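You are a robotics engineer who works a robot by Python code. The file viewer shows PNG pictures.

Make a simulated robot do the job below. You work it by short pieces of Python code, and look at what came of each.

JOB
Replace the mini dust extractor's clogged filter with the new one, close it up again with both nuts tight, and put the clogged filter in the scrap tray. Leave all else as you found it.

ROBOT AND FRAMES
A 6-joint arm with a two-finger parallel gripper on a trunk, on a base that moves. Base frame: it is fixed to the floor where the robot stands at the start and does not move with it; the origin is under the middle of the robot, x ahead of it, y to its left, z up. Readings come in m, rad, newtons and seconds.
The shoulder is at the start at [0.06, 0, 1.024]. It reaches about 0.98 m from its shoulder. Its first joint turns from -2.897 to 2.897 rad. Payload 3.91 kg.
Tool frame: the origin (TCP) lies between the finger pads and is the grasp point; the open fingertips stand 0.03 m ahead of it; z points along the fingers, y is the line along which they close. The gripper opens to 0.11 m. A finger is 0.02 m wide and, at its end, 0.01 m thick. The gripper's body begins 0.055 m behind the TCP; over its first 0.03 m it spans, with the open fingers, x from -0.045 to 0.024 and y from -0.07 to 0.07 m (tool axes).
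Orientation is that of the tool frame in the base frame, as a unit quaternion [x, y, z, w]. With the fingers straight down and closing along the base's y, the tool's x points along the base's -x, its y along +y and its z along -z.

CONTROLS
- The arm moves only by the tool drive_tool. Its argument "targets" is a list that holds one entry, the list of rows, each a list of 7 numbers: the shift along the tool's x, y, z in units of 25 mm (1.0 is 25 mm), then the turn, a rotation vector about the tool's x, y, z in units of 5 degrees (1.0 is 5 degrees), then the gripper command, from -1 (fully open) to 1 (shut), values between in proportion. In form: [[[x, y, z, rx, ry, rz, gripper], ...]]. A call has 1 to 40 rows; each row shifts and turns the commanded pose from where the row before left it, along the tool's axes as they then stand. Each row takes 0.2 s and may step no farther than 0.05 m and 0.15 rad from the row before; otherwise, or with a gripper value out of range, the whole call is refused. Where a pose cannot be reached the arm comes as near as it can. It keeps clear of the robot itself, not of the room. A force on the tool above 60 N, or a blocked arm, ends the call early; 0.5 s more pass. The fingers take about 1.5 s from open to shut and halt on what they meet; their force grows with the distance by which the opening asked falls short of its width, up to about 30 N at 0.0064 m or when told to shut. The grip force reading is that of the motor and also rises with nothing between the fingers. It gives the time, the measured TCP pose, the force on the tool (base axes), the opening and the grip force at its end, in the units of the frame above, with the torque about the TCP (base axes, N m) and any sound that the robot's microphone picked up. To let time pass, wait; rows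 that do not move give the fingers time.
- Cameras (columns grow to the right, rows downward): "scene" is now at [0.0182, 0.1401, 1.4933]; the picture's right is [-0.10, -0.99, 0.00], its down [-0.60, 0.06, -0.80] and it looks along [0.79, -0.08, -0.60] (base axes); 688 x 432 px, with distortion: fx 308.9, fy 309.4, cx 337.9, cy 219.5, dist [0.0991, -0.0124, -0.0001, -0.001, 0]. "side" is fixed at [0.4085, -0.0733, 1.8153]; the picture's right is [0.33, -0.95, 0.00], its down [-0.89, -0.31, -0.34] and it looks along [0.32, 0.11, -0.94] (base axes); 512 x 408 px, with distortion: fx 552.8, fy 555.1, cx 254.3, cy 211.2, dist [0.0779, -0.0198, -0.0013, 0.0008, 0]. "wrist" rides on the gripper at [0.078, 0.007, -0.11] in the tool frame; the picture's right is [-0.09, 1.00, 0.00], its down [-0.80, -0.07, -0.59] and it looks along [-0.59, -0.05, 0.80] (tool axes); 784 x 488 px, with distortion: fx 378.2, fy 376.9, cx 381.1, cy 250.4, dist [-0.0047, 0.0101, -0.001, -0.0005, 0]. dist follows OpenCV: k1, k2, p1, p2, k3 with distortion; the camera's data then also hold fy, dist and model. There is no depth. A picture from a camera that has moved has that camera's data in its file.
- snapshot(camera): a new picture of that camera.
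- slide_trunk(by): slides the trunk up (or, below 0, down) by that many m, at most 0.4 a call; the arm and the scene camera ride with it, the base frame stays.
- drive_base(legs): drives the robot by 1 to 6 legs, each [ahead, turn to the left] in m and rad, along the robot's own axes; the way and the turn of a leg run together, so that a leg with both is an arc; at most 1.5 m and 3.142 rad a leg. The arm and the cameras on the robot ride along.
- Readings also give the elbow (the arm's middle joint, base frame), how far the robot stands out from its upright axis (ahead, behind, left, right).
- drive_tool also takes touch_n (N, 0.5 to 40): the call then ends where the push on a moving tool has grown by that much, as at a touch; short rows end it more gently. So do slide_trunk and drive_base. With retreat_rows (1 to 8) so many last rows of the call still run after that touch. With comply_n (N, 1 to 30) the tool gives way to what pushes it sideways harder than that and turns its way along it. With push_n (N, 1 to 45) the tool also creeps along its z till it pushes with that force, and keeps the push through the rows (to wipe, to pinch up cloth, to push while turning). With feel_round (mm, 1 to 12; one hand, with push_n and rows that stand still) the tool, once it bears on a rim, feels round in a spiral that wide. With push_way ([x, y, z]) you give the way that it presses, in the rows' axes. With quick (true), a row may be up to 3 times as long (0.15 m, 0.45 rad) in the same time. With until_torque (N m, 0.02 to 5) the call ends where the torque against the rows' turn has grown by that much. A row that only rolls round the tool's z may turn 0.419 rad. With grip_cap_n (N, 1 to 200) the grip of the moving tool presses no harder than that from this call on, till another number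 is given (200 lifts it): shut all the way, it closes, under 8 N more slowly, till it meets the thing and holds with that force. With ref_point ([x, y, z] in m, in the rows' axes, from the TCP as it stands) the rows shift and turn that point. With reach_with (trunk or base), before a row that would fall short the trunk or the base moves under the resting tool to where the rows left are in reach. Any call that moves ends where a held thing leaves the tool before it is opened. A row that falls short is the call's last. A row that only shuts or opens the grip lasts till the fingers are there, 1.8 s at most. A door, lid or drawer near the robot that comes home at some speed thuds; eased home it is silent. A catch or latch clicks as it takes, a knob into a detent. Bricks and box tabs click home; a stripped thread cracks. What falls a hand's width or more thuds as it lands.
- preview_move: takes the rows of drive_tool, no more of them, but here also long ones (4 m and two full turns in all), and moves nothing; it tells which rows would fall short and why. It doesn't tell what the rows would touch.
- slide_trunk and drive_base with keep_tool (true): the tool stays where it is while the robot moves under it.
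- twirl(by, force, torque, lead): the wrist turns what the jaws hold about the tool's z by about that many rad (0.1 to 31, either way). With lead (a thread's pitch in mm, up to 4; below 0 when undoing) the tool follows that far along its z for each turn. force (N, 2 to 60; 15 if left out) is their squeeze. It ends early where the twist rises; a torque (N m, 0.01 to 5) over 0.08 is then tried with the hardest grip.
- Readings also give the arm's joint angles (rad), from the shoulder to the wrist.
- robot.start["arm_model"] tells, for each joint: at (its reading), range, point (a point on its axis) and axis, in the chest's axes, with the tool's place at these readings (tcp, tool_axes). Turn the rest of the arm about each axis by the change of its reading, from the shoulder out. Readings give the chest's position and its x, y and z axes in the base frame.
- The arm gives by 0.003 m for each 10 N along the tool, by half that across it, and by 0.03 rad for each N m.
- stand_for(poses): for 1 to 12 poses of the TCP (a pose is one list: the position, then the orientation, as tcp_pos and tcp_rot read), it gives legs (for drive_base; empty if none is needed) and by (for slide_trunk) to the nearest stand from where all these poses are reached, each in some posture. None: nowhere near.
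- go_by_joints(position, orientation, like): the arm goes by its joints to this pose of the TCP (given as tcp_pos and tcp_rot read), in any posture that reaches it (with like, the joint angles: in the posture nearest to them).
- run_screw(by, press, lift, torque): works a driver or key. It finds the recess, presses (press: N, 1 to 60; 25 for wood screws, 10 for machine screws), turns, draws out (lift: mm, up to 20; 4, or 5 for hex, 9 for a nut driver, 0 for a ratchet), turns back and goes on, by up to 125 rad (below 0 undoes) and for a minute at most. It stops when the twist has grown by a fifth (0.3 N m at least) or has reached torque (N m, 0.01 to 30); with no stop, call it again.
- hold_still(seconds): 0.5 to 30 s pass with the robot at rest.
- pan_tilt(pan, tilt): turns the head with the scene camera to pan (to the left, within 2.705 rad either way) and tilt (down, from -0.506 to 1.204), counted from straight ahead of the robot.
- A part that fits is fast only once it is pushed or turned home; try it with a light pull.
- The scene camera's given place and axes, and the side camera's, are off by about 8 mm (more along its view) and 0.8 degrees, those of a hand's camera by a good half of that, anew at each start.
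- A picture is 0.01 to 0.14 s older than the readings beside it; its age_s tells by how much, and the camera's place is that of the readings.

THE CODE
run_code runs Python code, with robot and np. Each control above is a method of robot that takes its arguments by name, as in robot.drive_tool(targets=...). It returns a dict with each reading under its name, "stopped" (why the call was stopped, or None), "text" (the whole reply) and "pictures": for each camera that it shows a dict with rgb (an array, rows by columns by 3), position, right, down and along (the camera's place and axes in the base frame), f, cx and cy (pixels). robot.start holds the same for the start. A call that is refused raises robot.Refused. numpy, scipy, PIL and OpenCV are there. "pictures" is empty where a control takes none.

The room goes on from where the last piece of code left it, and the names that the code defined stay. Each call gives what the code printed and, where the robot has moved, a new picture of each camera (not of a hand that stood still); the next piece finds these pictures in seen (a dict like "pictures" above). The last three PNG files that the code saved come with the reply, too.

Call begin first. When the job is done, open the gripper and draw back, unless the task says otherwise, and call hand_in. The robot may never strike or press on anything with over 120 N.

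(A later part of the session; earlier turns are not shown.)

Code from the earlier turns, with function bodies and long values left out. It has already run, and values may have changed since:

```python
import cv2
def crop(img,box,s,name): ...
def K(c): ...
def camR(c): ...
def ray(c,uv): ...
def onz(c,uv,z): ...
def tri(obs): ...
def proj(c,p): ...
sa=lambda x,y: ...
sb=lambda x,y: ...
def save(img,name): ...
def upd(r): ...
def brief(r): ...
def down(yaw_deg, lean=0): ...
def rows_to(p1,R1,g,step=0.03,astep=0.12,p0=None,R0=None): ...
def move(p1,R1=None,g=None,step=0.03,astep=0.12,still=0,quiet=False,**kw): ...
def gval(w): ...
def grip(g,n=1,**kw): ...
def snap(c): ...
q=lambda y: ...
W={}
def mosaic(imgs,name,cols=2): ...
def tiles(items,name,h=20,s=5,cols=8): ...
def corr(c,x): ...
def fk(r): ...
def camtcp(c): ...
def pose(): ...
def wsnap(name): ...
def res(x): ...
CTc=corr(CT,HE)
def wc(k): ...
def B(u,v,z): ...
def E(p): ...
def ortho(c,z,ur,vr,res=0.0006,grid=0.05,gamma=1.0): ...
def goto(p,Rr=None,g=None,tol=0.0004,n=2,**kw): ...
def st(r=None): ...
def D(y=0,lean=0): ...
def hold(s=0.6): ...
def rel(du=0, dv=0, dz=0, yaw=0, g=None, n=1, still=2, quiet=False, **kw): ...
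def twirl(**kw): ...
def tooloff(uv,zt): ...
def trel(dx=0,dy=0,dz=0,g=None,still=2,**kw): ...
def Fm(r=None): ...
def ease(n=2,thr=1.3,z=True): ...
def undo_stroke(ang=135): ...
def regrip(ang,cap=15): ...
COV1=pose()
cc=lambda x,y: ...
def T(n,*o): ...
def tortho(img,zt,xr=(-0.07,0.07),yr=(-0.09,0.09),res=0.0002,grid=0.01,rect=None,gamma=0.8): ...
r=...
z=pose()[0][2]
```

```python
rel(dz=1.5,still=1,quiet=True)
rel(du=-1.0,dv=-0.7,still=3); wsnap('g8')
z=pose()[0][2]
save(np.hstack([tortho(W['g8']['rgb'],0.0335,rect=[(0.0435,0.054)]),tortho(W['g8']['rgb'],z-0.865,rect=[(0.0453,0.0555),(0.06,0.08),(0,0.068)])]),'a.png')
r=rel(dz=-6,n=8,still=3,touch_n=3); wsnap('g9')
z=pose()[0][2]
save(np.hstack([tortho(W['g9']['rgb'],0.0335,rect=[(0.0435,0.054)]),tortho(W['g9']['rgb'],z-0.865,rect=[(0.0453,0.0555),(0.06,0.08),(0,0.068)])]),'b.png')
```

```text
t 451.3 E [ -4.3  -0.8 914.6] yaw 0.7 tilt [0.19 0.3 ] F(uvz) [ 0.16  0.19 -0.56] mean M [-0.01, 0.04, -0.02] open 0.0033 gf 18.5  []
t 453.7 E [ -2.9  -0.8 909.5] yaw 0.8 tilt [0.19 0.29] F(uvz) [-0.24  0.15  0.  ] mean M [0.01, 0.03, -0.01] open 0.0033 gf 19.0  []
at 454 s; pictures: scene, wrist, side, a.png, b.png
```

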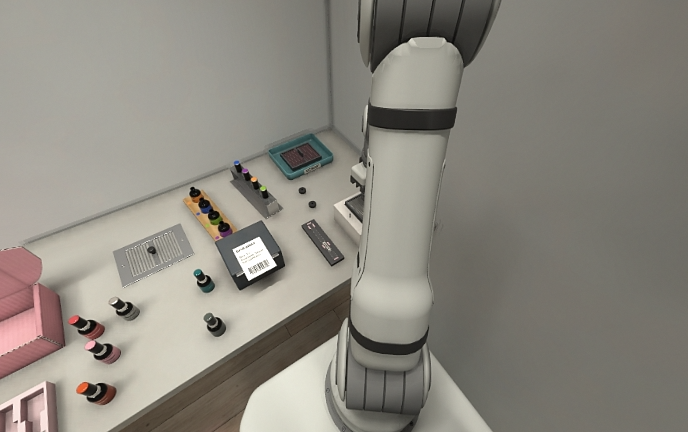

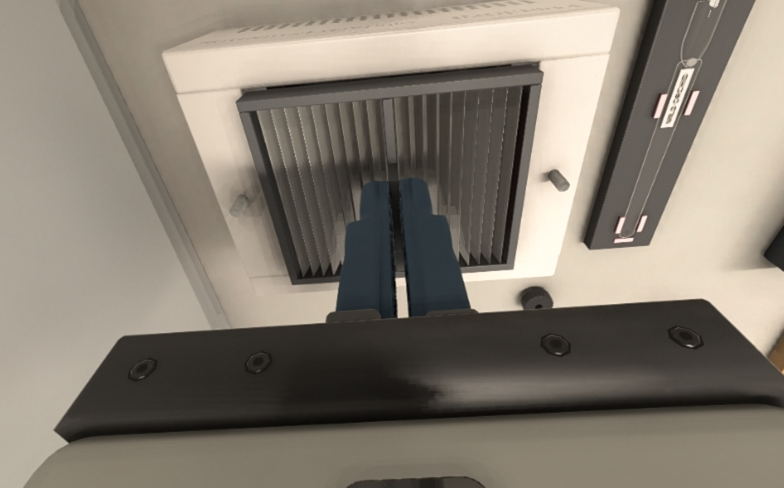

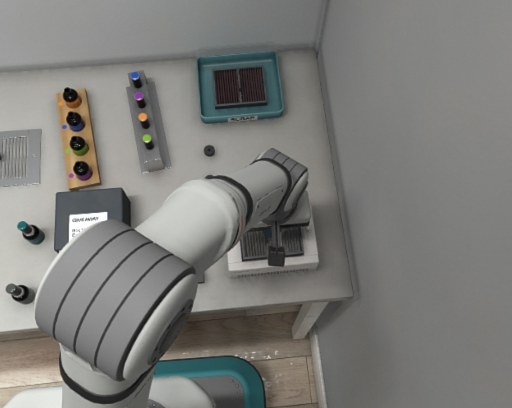

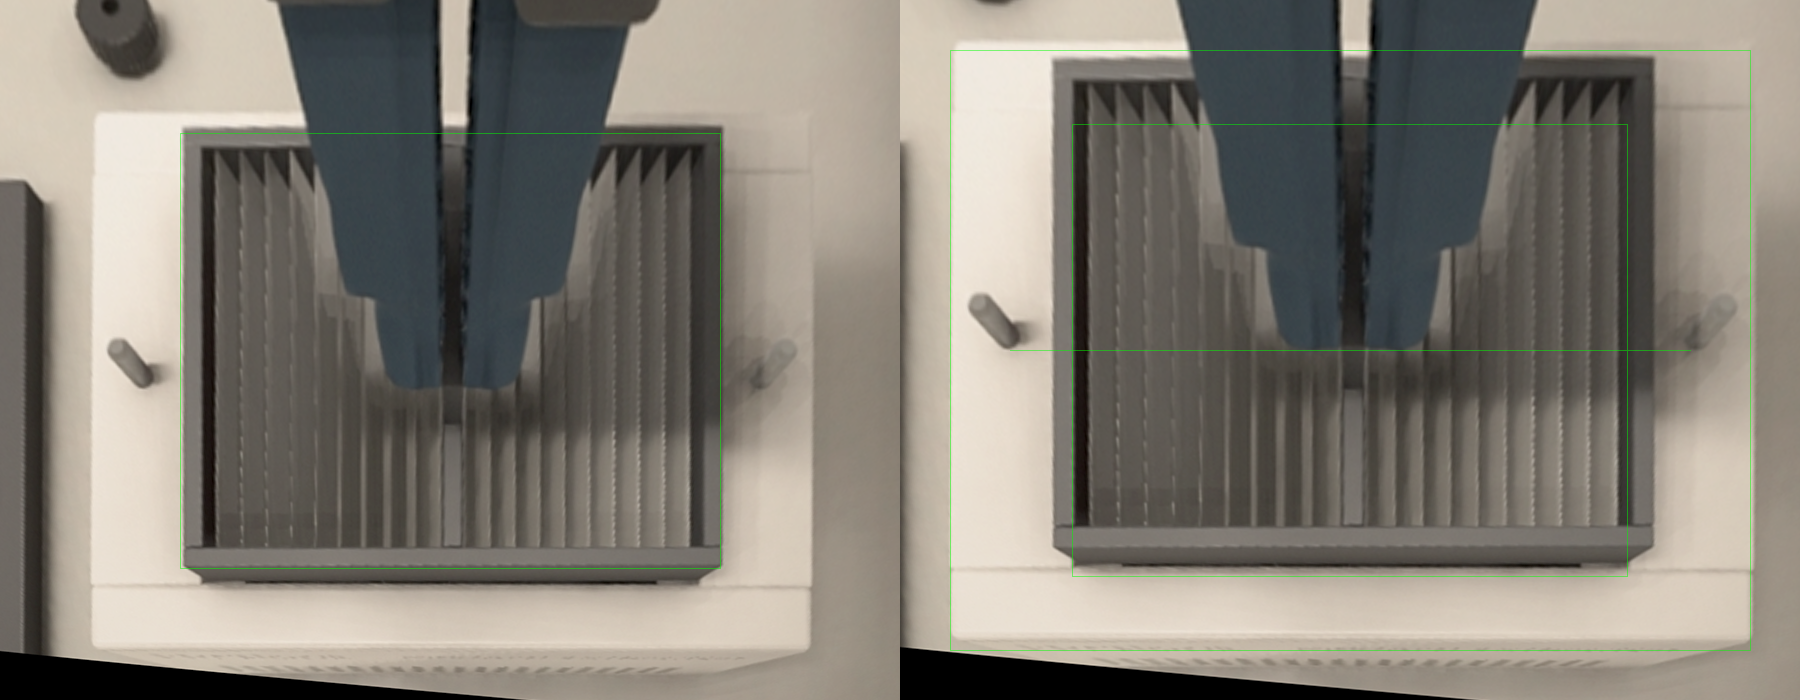

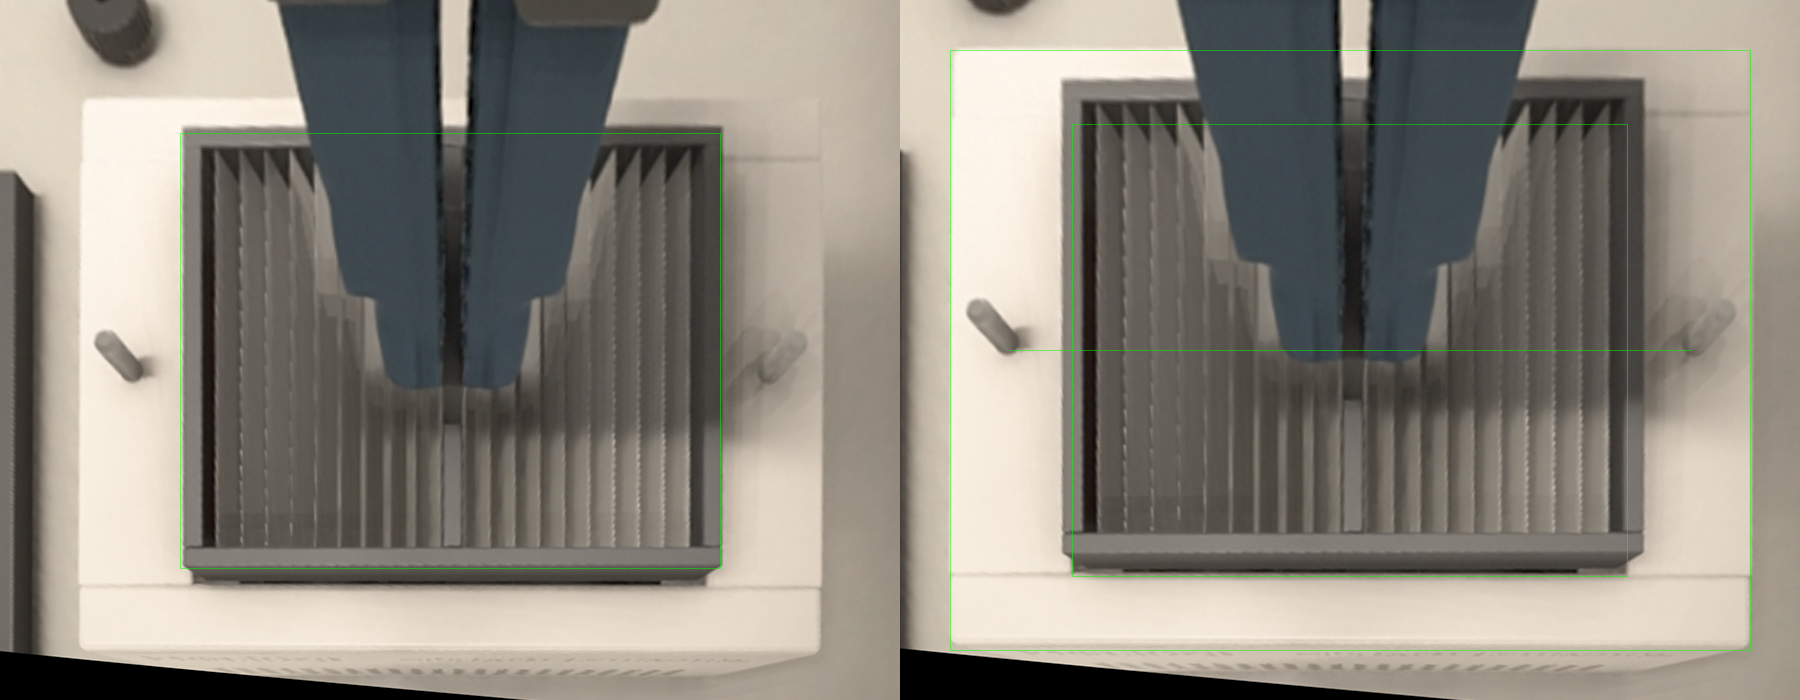

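```python
r=rel(dz=-12,n=10,still=3,touch_n=4)
if not r['stopped']:
    print(ease(z=False)); r=rel(dz=-11,n=10,still=3,touch_n=4)
if not r['stopped']:
    print(ease(z=False)); r=rel(dz=-10,n=12,still=0,touch_n=4)
hold(); wsnap('g10')
```

```text
t 456.5 E [ -3.2  -0.4 896.4] yaw 0.7 tilt [0.17 0.36] F(uvz) [-0.23  0.19 -0.33] mean M [0.02, 0.0, 0.0] open 0.0033 gf 18.2  []
[-0.2336  0.1855 -0.33  ]
t 459.3 E [ -3.7  -1.  886.5] yaw 0.7 tilt [0.17 0.35] F(uvz) [ 0.07  0.79 -0.09] mean M [0.01, 0.03, -0.07] open 0.0033 gf 19.1  []
[ 0.0706  0.794  -0.09  ]
t 461.7 E [ -2.7  -1.  881.5] yaw 0.7 tilt [0.12 0.29] F(uvz) [-0.36  0.17  2.  ]  M [-0.05, 0.04, -0.01] open 0.0033 gf 18.4 stopped in row 10: the force on the tool changed by as much as was asked; the commanded pose now lies on the row's line, as far along as the tool got []
t 462.3 E [ -2.3  -0.8 881.2] yaw 0.7 tilt [0.04 0.36] F(uvz) [-0.55  0.64  0.84] mean M [-0.02, 0.11, -0.07] open 0.0033 gf 18.8  []
at 462 s; pictures: scene, wrist, side
```

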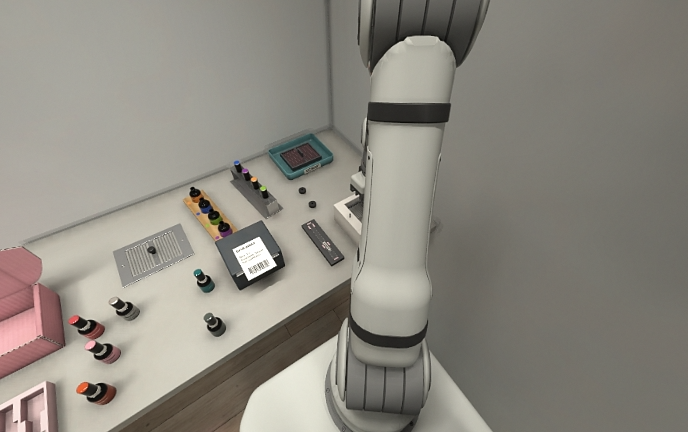

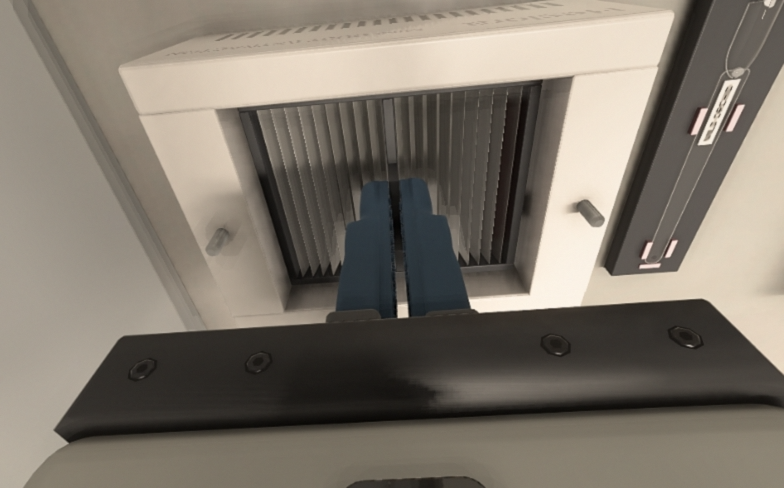

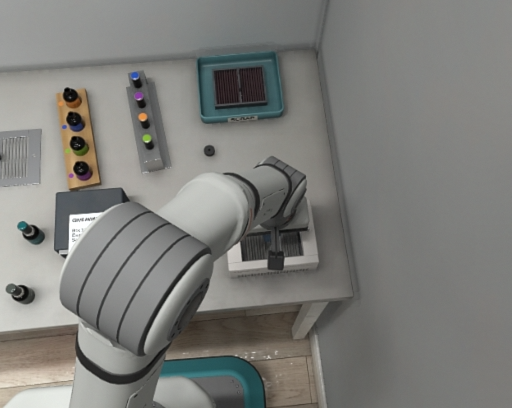

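```python
r=rel(g=gval(0.024),still=4)
rel(dz=25,n=4,quiet=True)
goto(B(-0.002,0.0,0.93),D(0),g=gval(0.0315),n=1); wsnap('h0')
goto(B(-0.002,0.0,0.93),D(-90),n=1); wsnap('h1')
crop(W['h0']['rgb'],(150,0,630,330),2.8,'b.png');crop(W['h1']['rgb'],(150,0,630,330),2.8,'c.png')
```

```text
t 463.9 E [ -2.4  -0.9 881. ] yaw 0.6 tilt [0.24 0.17] F(uvz) [-0.04  0.15  0.26] mean M [0.0, 0.01, 0.01] open 0.024 gf 0.0  []
t 466.7 E [ -1.3  -0.4 929.7] yaw 0.1 tilt [-0.18  0.29] F(uvz) [ 0.19 -0.31  0.1 ]  M [0.04, -0.01, 0.01] open 0.031 gf 0.1  []
t 470.4 E [ -1.3  -0.8 930.5] yaw -89.8 tilt [-0.23  0.05] F(uvz) [0.48 0.55 0.  ]  M [0.02, -0.04, 0.02] open 0.031 gf 0.1  []
at 470 s; pictures: scene, wrist, side, b.png, c.png
```

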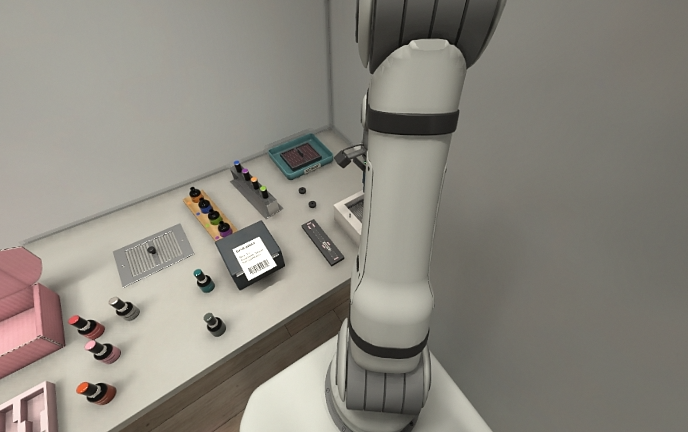

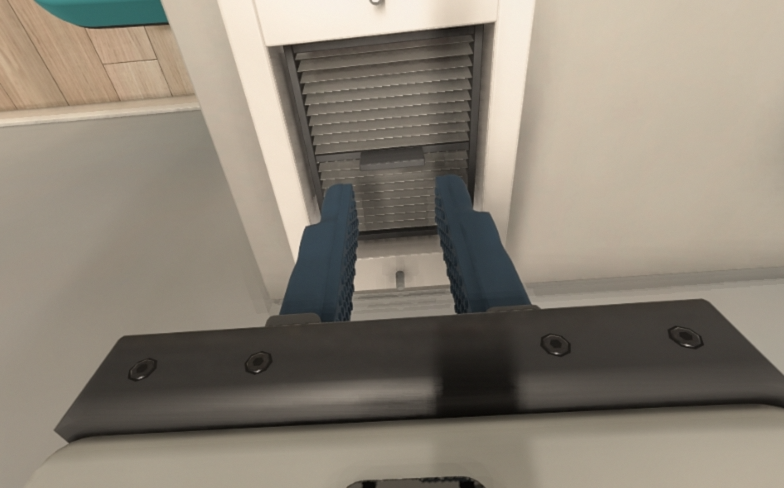

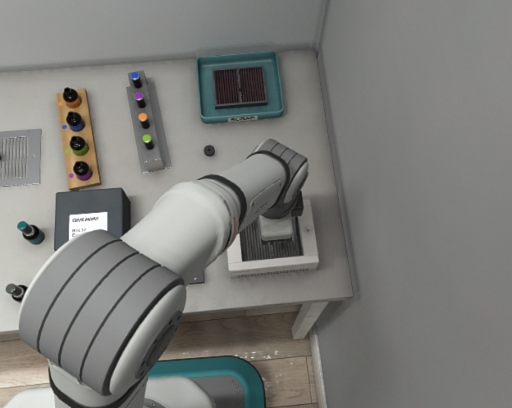

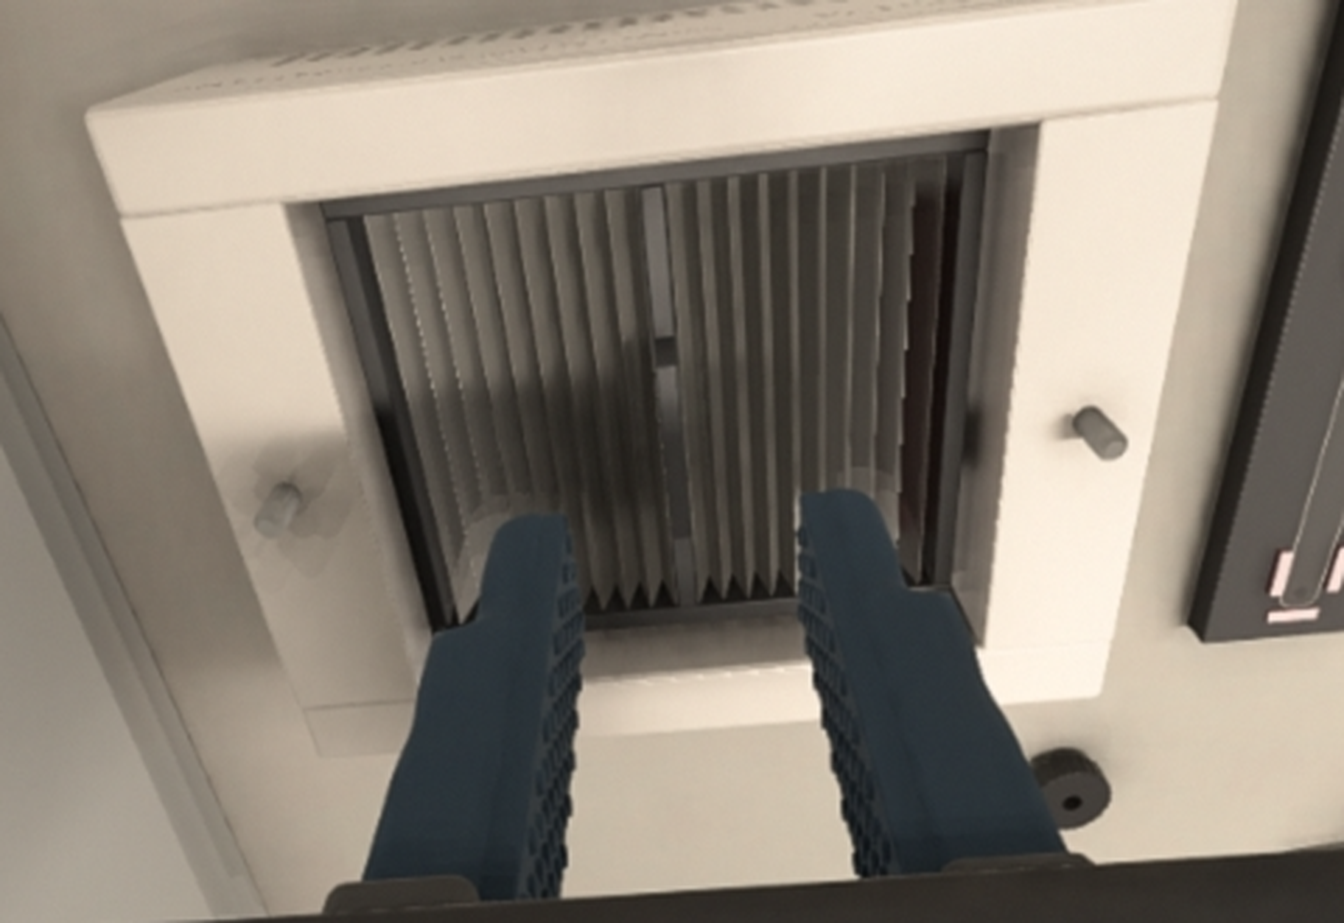

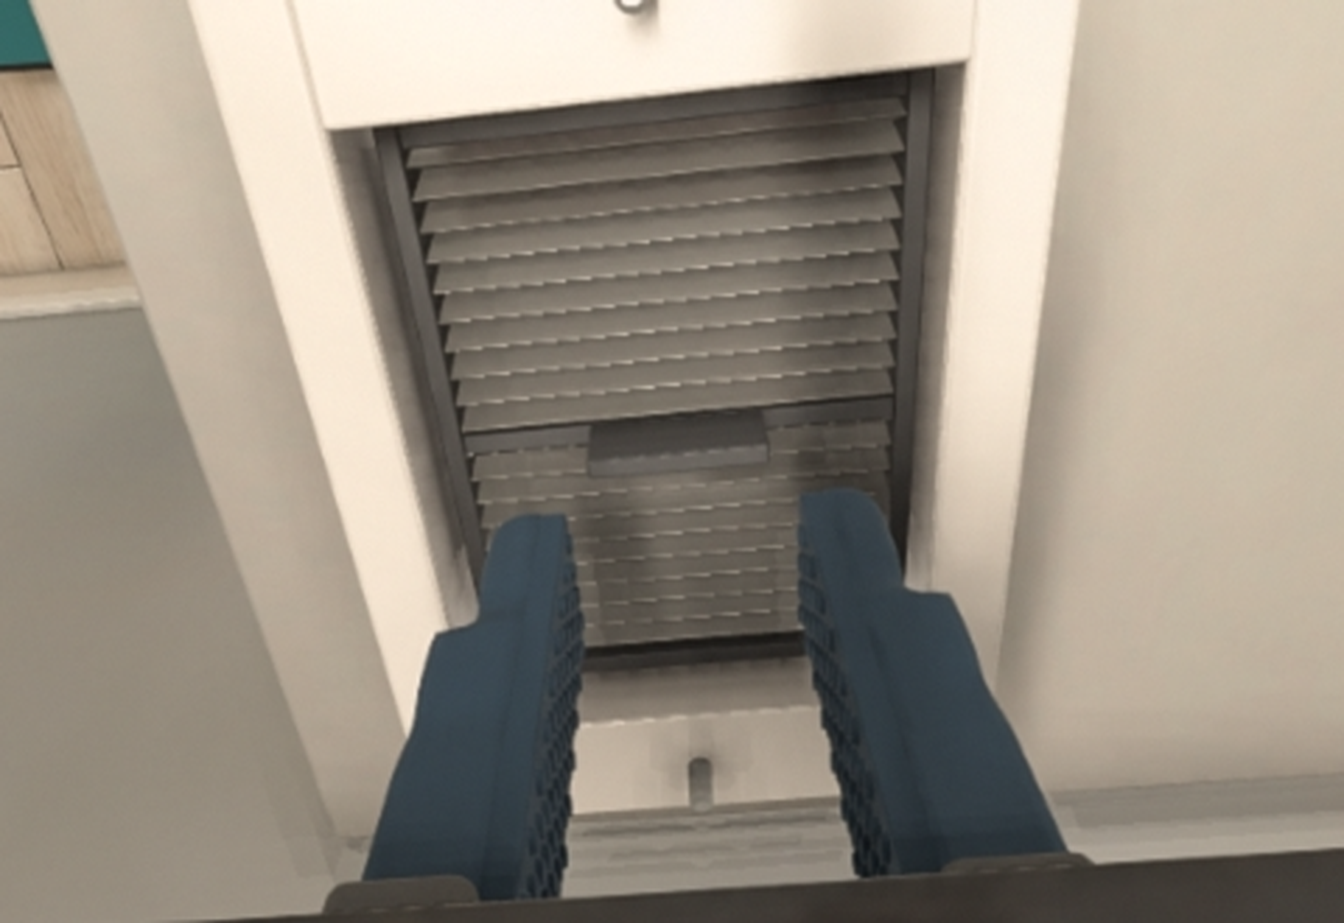

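```python
T('tab near,+v',('h0',cc(677,366)),('h1',cc(587,461)))
T('tab far,+v',('h0',cc(692,537)),('h1',cc(768,443)))
T('pocket near +v',('h0',cc(1040,121)),('h1',cc(330,130)))
T('pocket far +v',('h0',cc(985,648)),('h1',cc(969,62)))
SL=T('stud L',('h0',cc(1113,447)),('h1',cc(631,-2)))
SR=T('stud R',('h0',cc(270,522)),('h1',cc(701,801)))
move(B(-0.002,0.0,1.0),D(0),quiet=True)
pc=E(COV1[0]); print(pc)
move(B(pc[0],pc[1],1.0),D(0),quiet=True)
goto(B(pc[0],pc[1],0.87),D(0),n=1,step=0.02); wsnap('c0')
z=pose()[0][2]
save(tortho(W['c0']['rgb'],z-0.8035,rect=[(0.06,0.08),(0,0.068)]),'a.png')
```

```text
tab near,+v [-18.1   0.3 864.2] [0.0, 0.0]
tab far,+v [ 13.4   0.8 864.1] [0.0001, 0.0001]
pocket near +v [-48.9  54.5 865.1] [0.0002, 0.0002]
pocket far +v [ 41.6  55.4 866.3] [0.0003, 0.0003]
stud L [ -4.   67.4 879.1] [0.0003, 0.0003]
stud R [ -2.7 -68.7 877.5] [0.0001, 0.0001]
[0.2209 0.5147 0.8379]
t 480.3 E [220.5 514.9 870.7] yaw -0.1 tilt [ 0.16 -0.01] F(uvz) [ 0.36 -0.17  0.5 ]  M [-0.03, 0.04, 0.02] open 0.031 gf 0.1  []
at 480 s; pictures: scene, wrist, side, a.png
```

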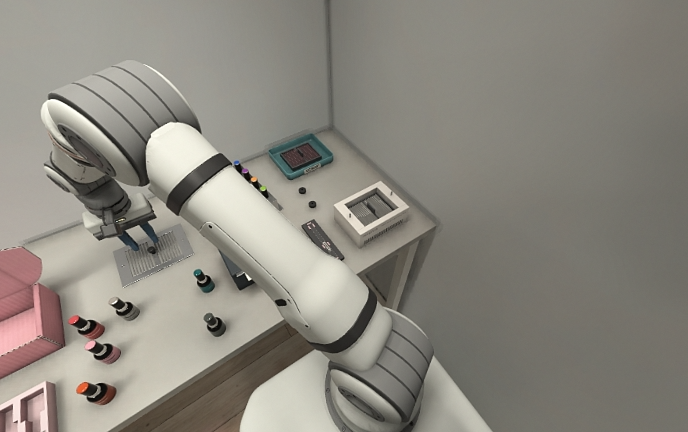

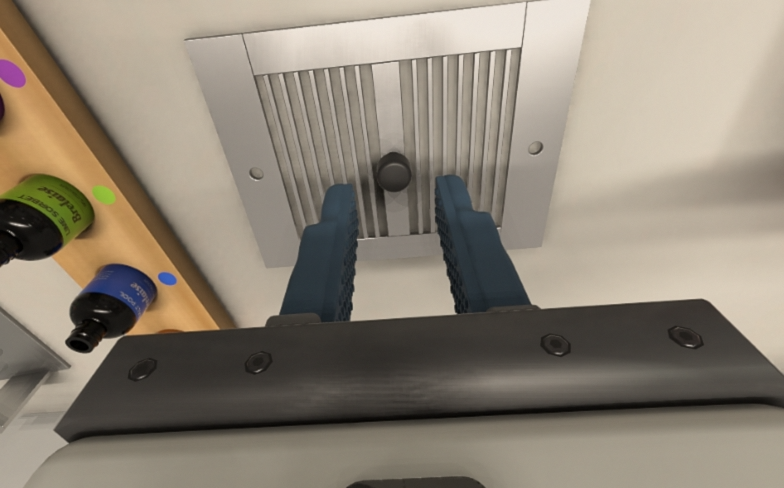

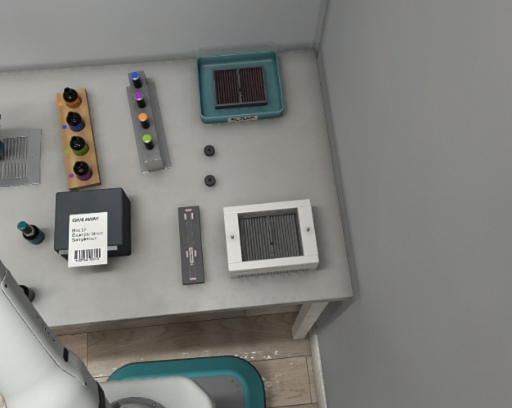

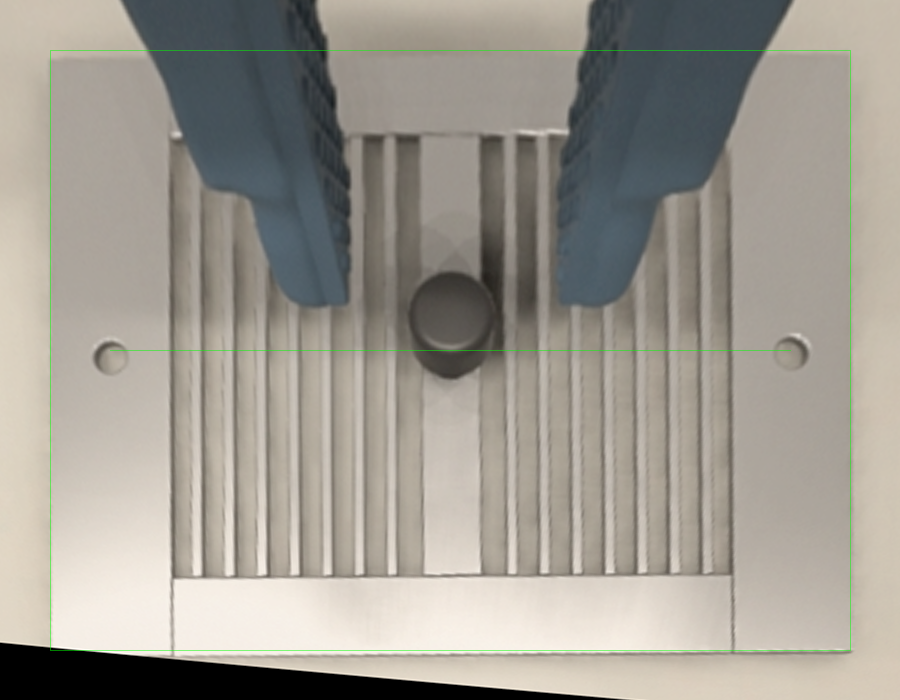

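```python
goto(B(pc[0]-0.0008,pc[1],0.8372),D(0.2),step=0.005,touch_n=4,n=1); wsnap('c1')
r=grip(1.0,grip_cap_n=8); hold(1.0); print(ease()); rel(still=5,grip_cap_n=200); print(ease()); wsnap('c2')
rel(dz=10,n=4,quiet=True); rel(dz=165,n=10); wsnap('c3')
mosaic([W[k]['rgb'][:330] for k in('c2','c3')],'a.png',1)
```

```text
t 482.8 E [221.4 514.6 836.8] yaw 0.0 tilt [-0.54 -0.15] F(uvz) [ 0.09 -0.04 -0.1 ]  M [-0.02, 0.03, 0.03] open 0.031 gf 0.0  []
t 484.4 pos [0.6855, 0.5603, 0.8366] rot [-0.216, 0.976, -0.003, -0.004] F [0.3, -0.4, 1.8] M [0.01, -0.03, -0.04] open 0.0152 gf 6.8 stopped None
    ['mean force: [0.13, 0.06, 0.35]', "joints allow a turn about the tool's z of: [2.443, -3.316]"]
t 485.4 E [221.1 514.6 836.8] yaw 0.0 tilt [-0.59 -0.17] F(uvz) [-0.42 -0.    0.61] mean M [0.01, -0.01, -0.03] open 0.0152 gf 7.0  []
[-0.4205 -0.0034  0.61  ]
t 486.7 E [221.2 514.6 836.8] yaw 0.0 tilt [-0.59 -0.17] F(uvz) [-0.7  -0.42  0.75] mean M [-0.05, -0.03, -0.04] open 0.0147 gf 30.3  []
[-0.7034 -0.4234  0.75  ]
t 490.6 E [ 221.4  514.8 1012.5] yaw 0.0 tilt [-0.5  -0.11] F(uvz) [-0.21 -0.53 -0.71] mean M [0.02, 0.02, -0.01] open 0.0147 gf 30.3  []
at 491 s; pictures: scene, wrist, side, a.png
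```

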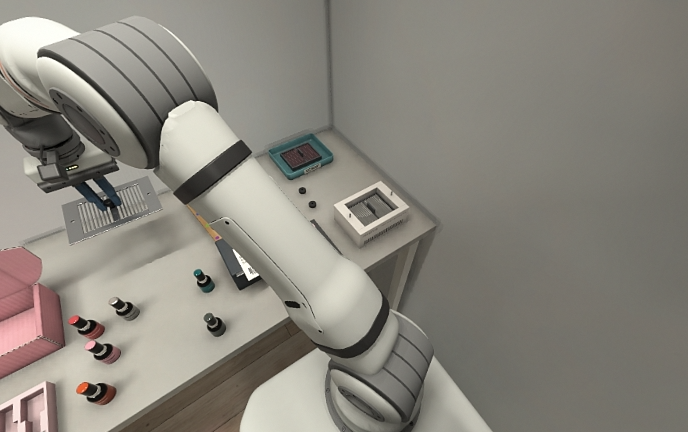

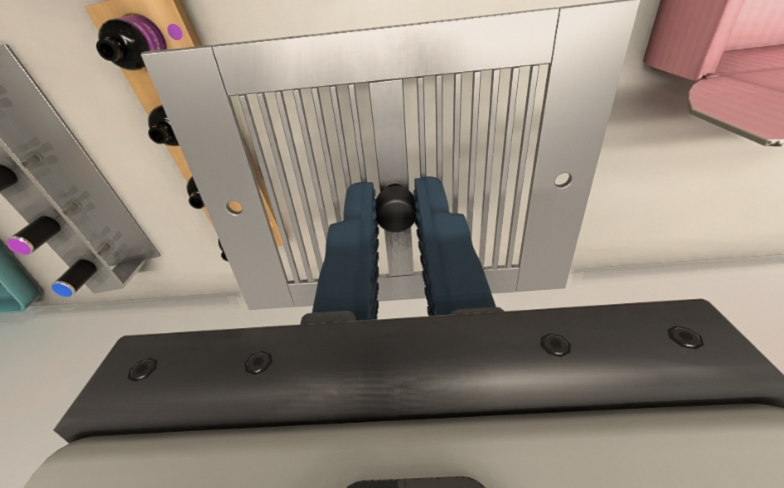

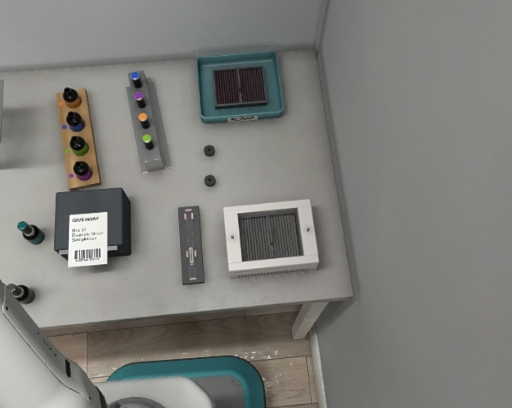

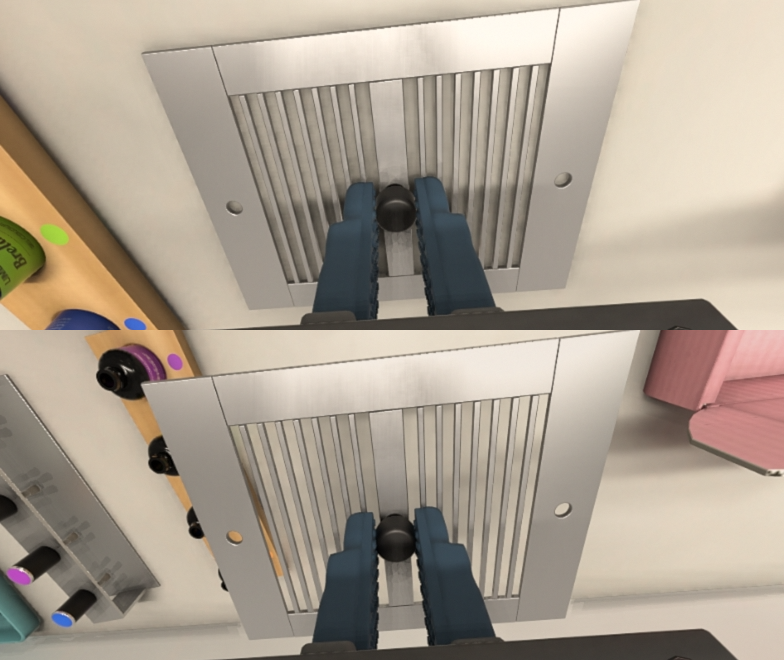

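```python
move(B(-0.003,0.0,1.012),D(0.3),step=0.02,quiet=True)
move(B(-0.003,-0.0005,0.95),D(0.3),step=0.015,quiet=True)
goto(B(-0.003,-0.0005,0.921),D(0.3),step=0.005,n=1,touch_n=3); wsnap('c4')
z=pose()[0][2]
save(np.hstack([tortho(W['c4']['rgb'],0.0327,rect=[(0.06,0.08),(0,0.068)]),tortho(W['c4']['rgb'],z-0.8655,rect=[(0.0453,0.0555),(0.06,0.08),(0,0.068)])]),'a.png')
tiles([(k,W[k]['rgb'],uv) for k in('c3','c4') for uv in[(234.5,207),(563,179.5)]],'b.png',h=20,s=10,cols=4)
```

```text
t 500.7 E [ -2.5  -0.7 921.8] yaw 0.5 tilt [0.31 0.07] F(uvz) [ 0.24 -0.44 -1.2 ]  M [-0.01, 0.01, -0.02] open 0.0147 gf 29.3  []
at 501 s; pictures: scene, wrist, side, a.png, b.png
```

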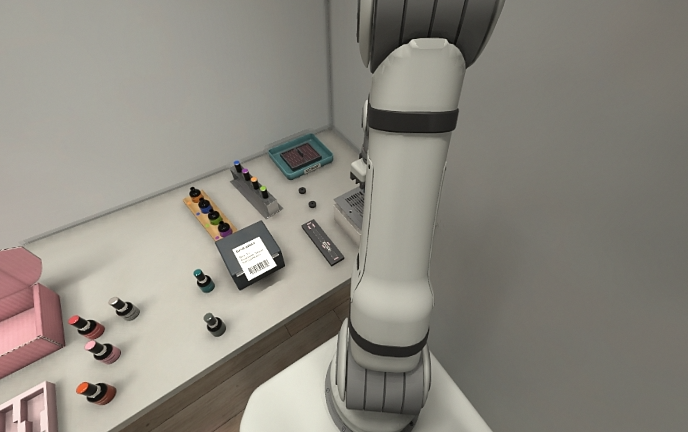

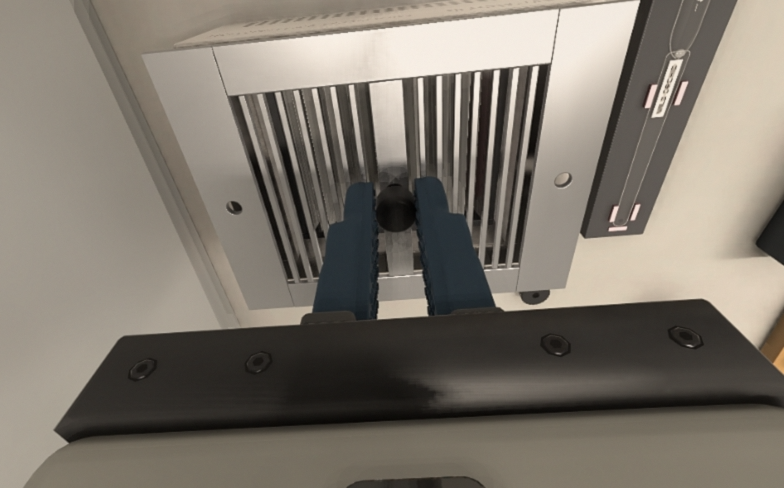

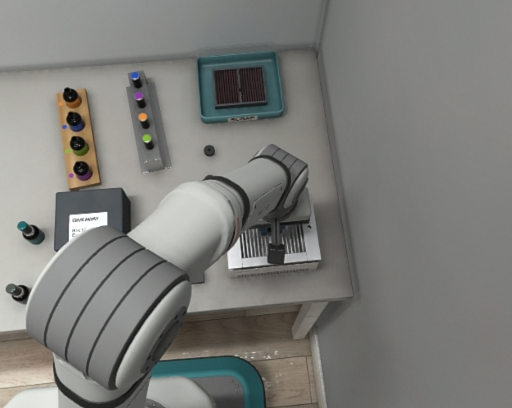

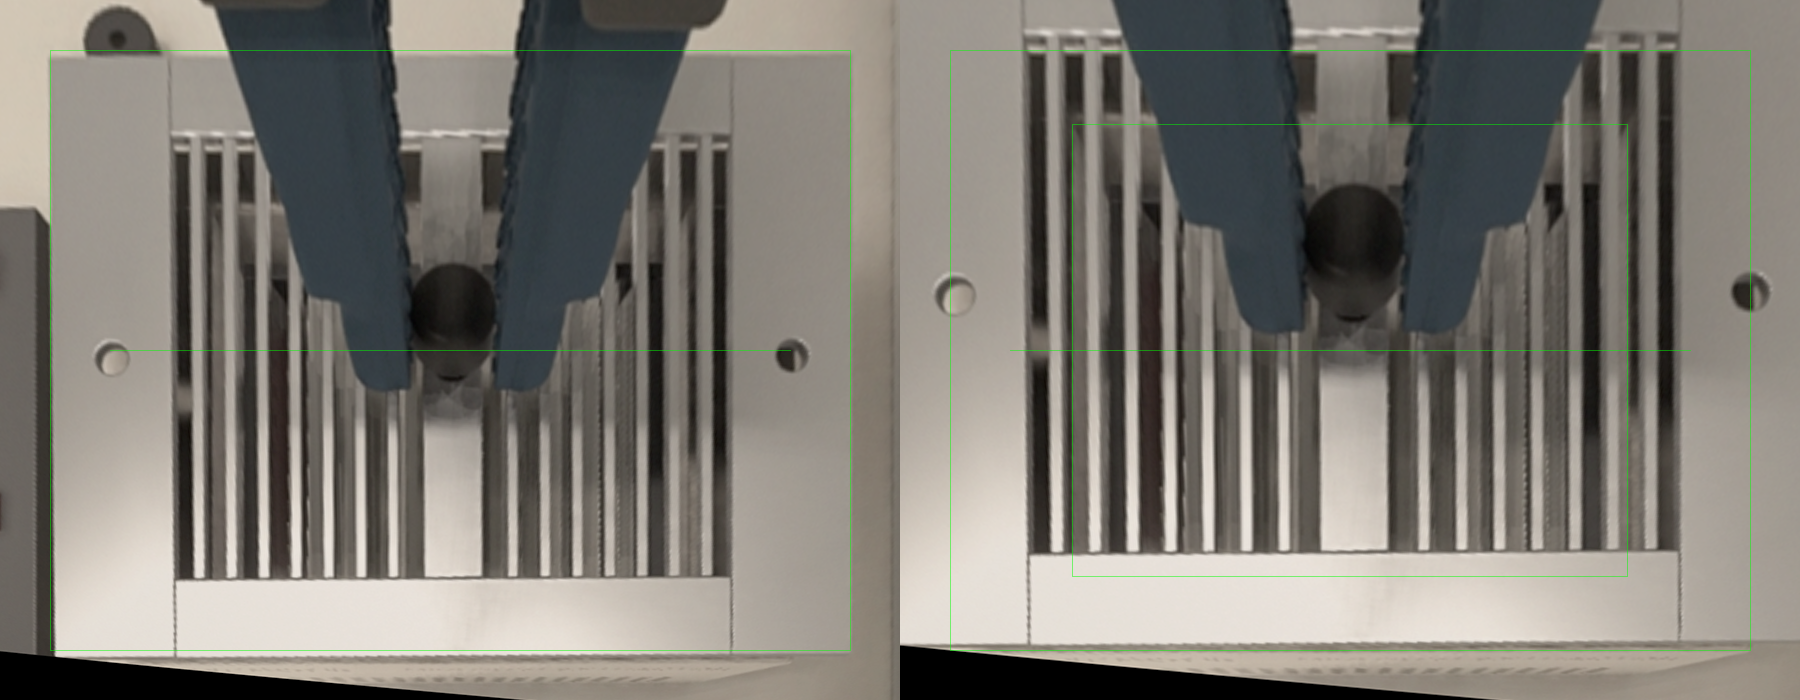

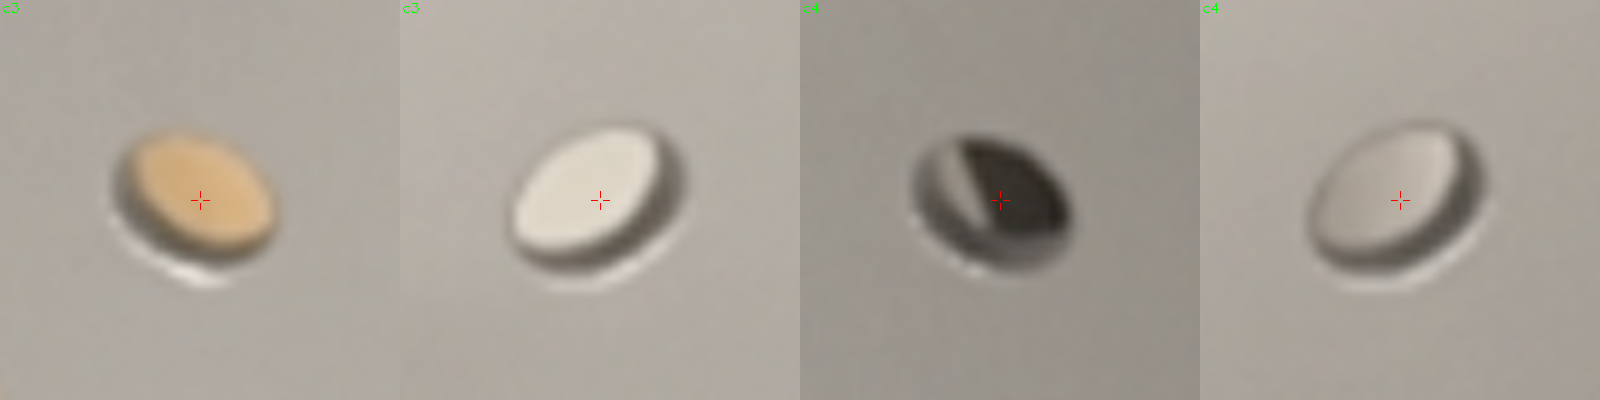

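```python
r=rel(du=0.9,dz=-6.0,n=6,still=3,touch_n=2.5); wsnap('c5')
tiles([(k,W[k]['rgb'],uv) for k in('c5','k3') for uv in[(234.5,207),(563,179.5)]],'b.png',h=20,s=10,cols=4)
z=pose()[0][2]
save(np.hstack([tortho(W['c5']['rgb'],0.0327,rect=[(0.06,0.08),(0,0.068)]),tortho(W['c5']['rgb'],z-0.8785,rect=[(0.0022,0.0702),(0.0022,0.0658),(0,0.068)])]),'a.png')
```

```text
t 502.7 E [ -3.1  -0.1 915.4] yaw 0.4 tilt [0.35 0.13] F(uvz) [ 0.15  0.24 -0.78] mean M [-0.01, -0.03, -0.02] open 0.0147 gf 29.9  []
at 503 s; pictures: scene, wrist, side, b.png, a.png
```

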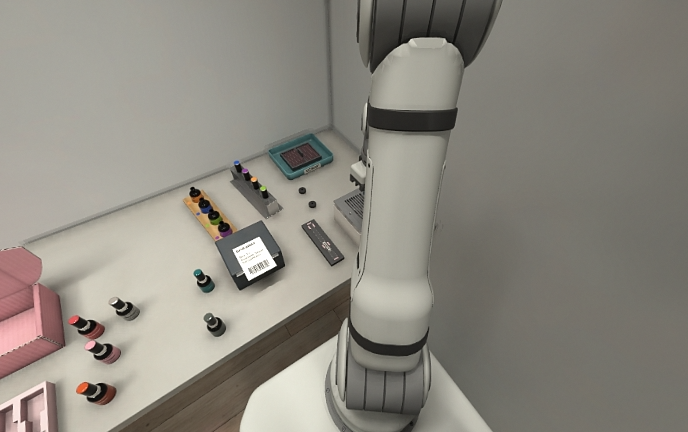

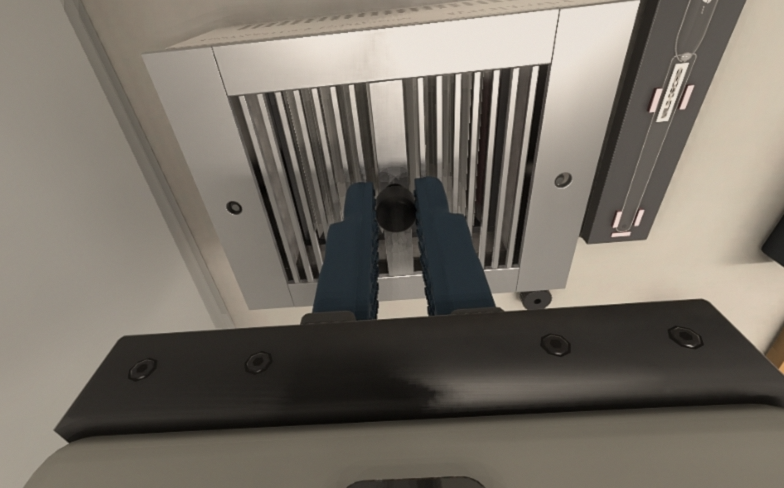

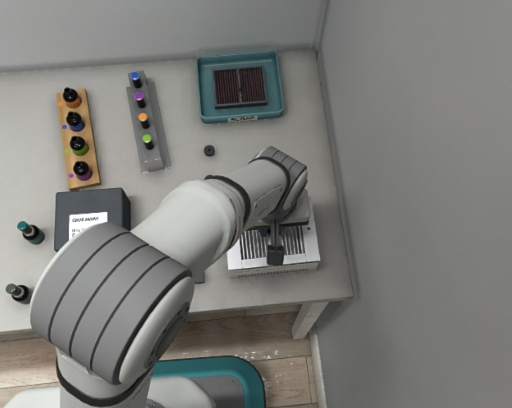

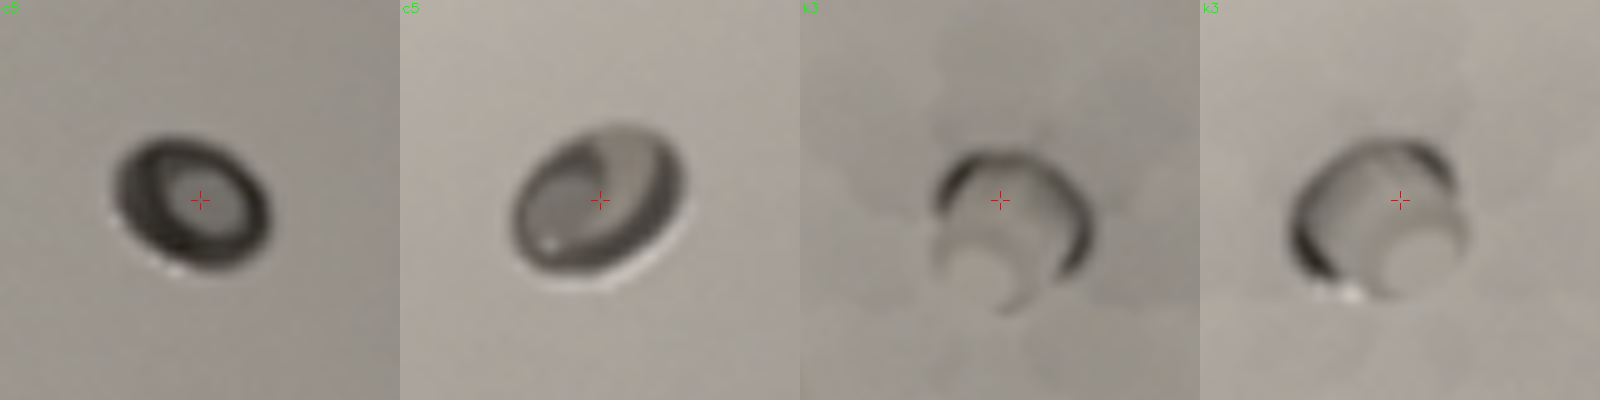

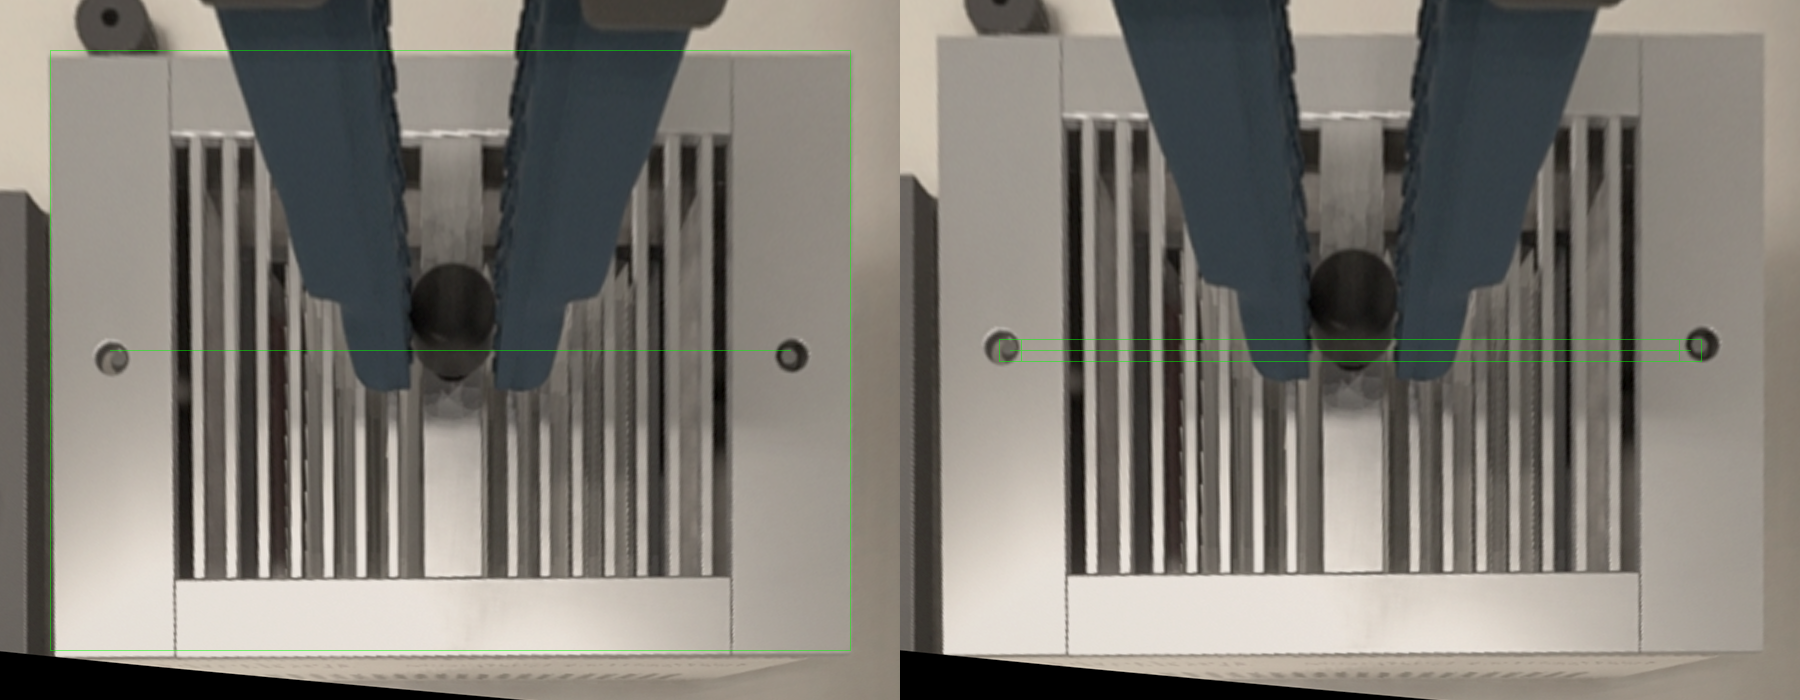

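```python
from scipy.optimize import brentq
def pair(a,b,L=136.2):
    zt=brentq(lambda z:np.linalg.norm(tooloff(a,z)-tooloff(b,z))-L,0.0,0.1)
    A,Bb=tooloff(a,zt),tooloff(b,zt); d=Bb-A
    return (A+Bb)/2,np.degrees(np.arctan2(d[0],d[1]))
h=pair((233.8,207.2),(562.8,179.6)); s_=pair((235.1,207),(559.3,180.2)); print(h,s_, s_[0]-h[0])
```

```text
(array([ 1.3448, -0.2856, 32.9281]), np.float64(0.2331557810868228)) (array([ 0.2173, -0.6936, 34.9371]), np.float64(0.1559619368124867)) [-1.1275 -0.408   2.009 ]
at 503 s; pictures: none, as the robot has not moved
```

```python
r=rel(du=1.0,dv=-0.4,still=3); wsnap('c6')
r=rel(dz=-4,n=6,still=3,touch_n=3); wsnap('c7')
tiles([(k,W[k]['rgb'],uv) for k in('c6','c7') for uv in[(234.5,207),(563,179.5)]],'b.png',h=20,s=10,cols=4)
```

```text
t 503.6 E [ -2.   -1.3 915.5] yaw 0.4 tilt [0.31 0.07] F(uvz) [-0.23  0.15 -1.03] mean M [0.0, -0.02, -0.02] open 0.0147 gf 30.0  []
t 505.6 E [ -1.8  -0.1 910.1] yaw 0.4 tilt [0.17 0.27] F(uvz) [-0.07  0.1  -1.17] mean M [0.02, 0.0, 0.0] open 0.0147 gf 29.9  []
at 506 s; pictures: scene, wrist, side, b.png
```

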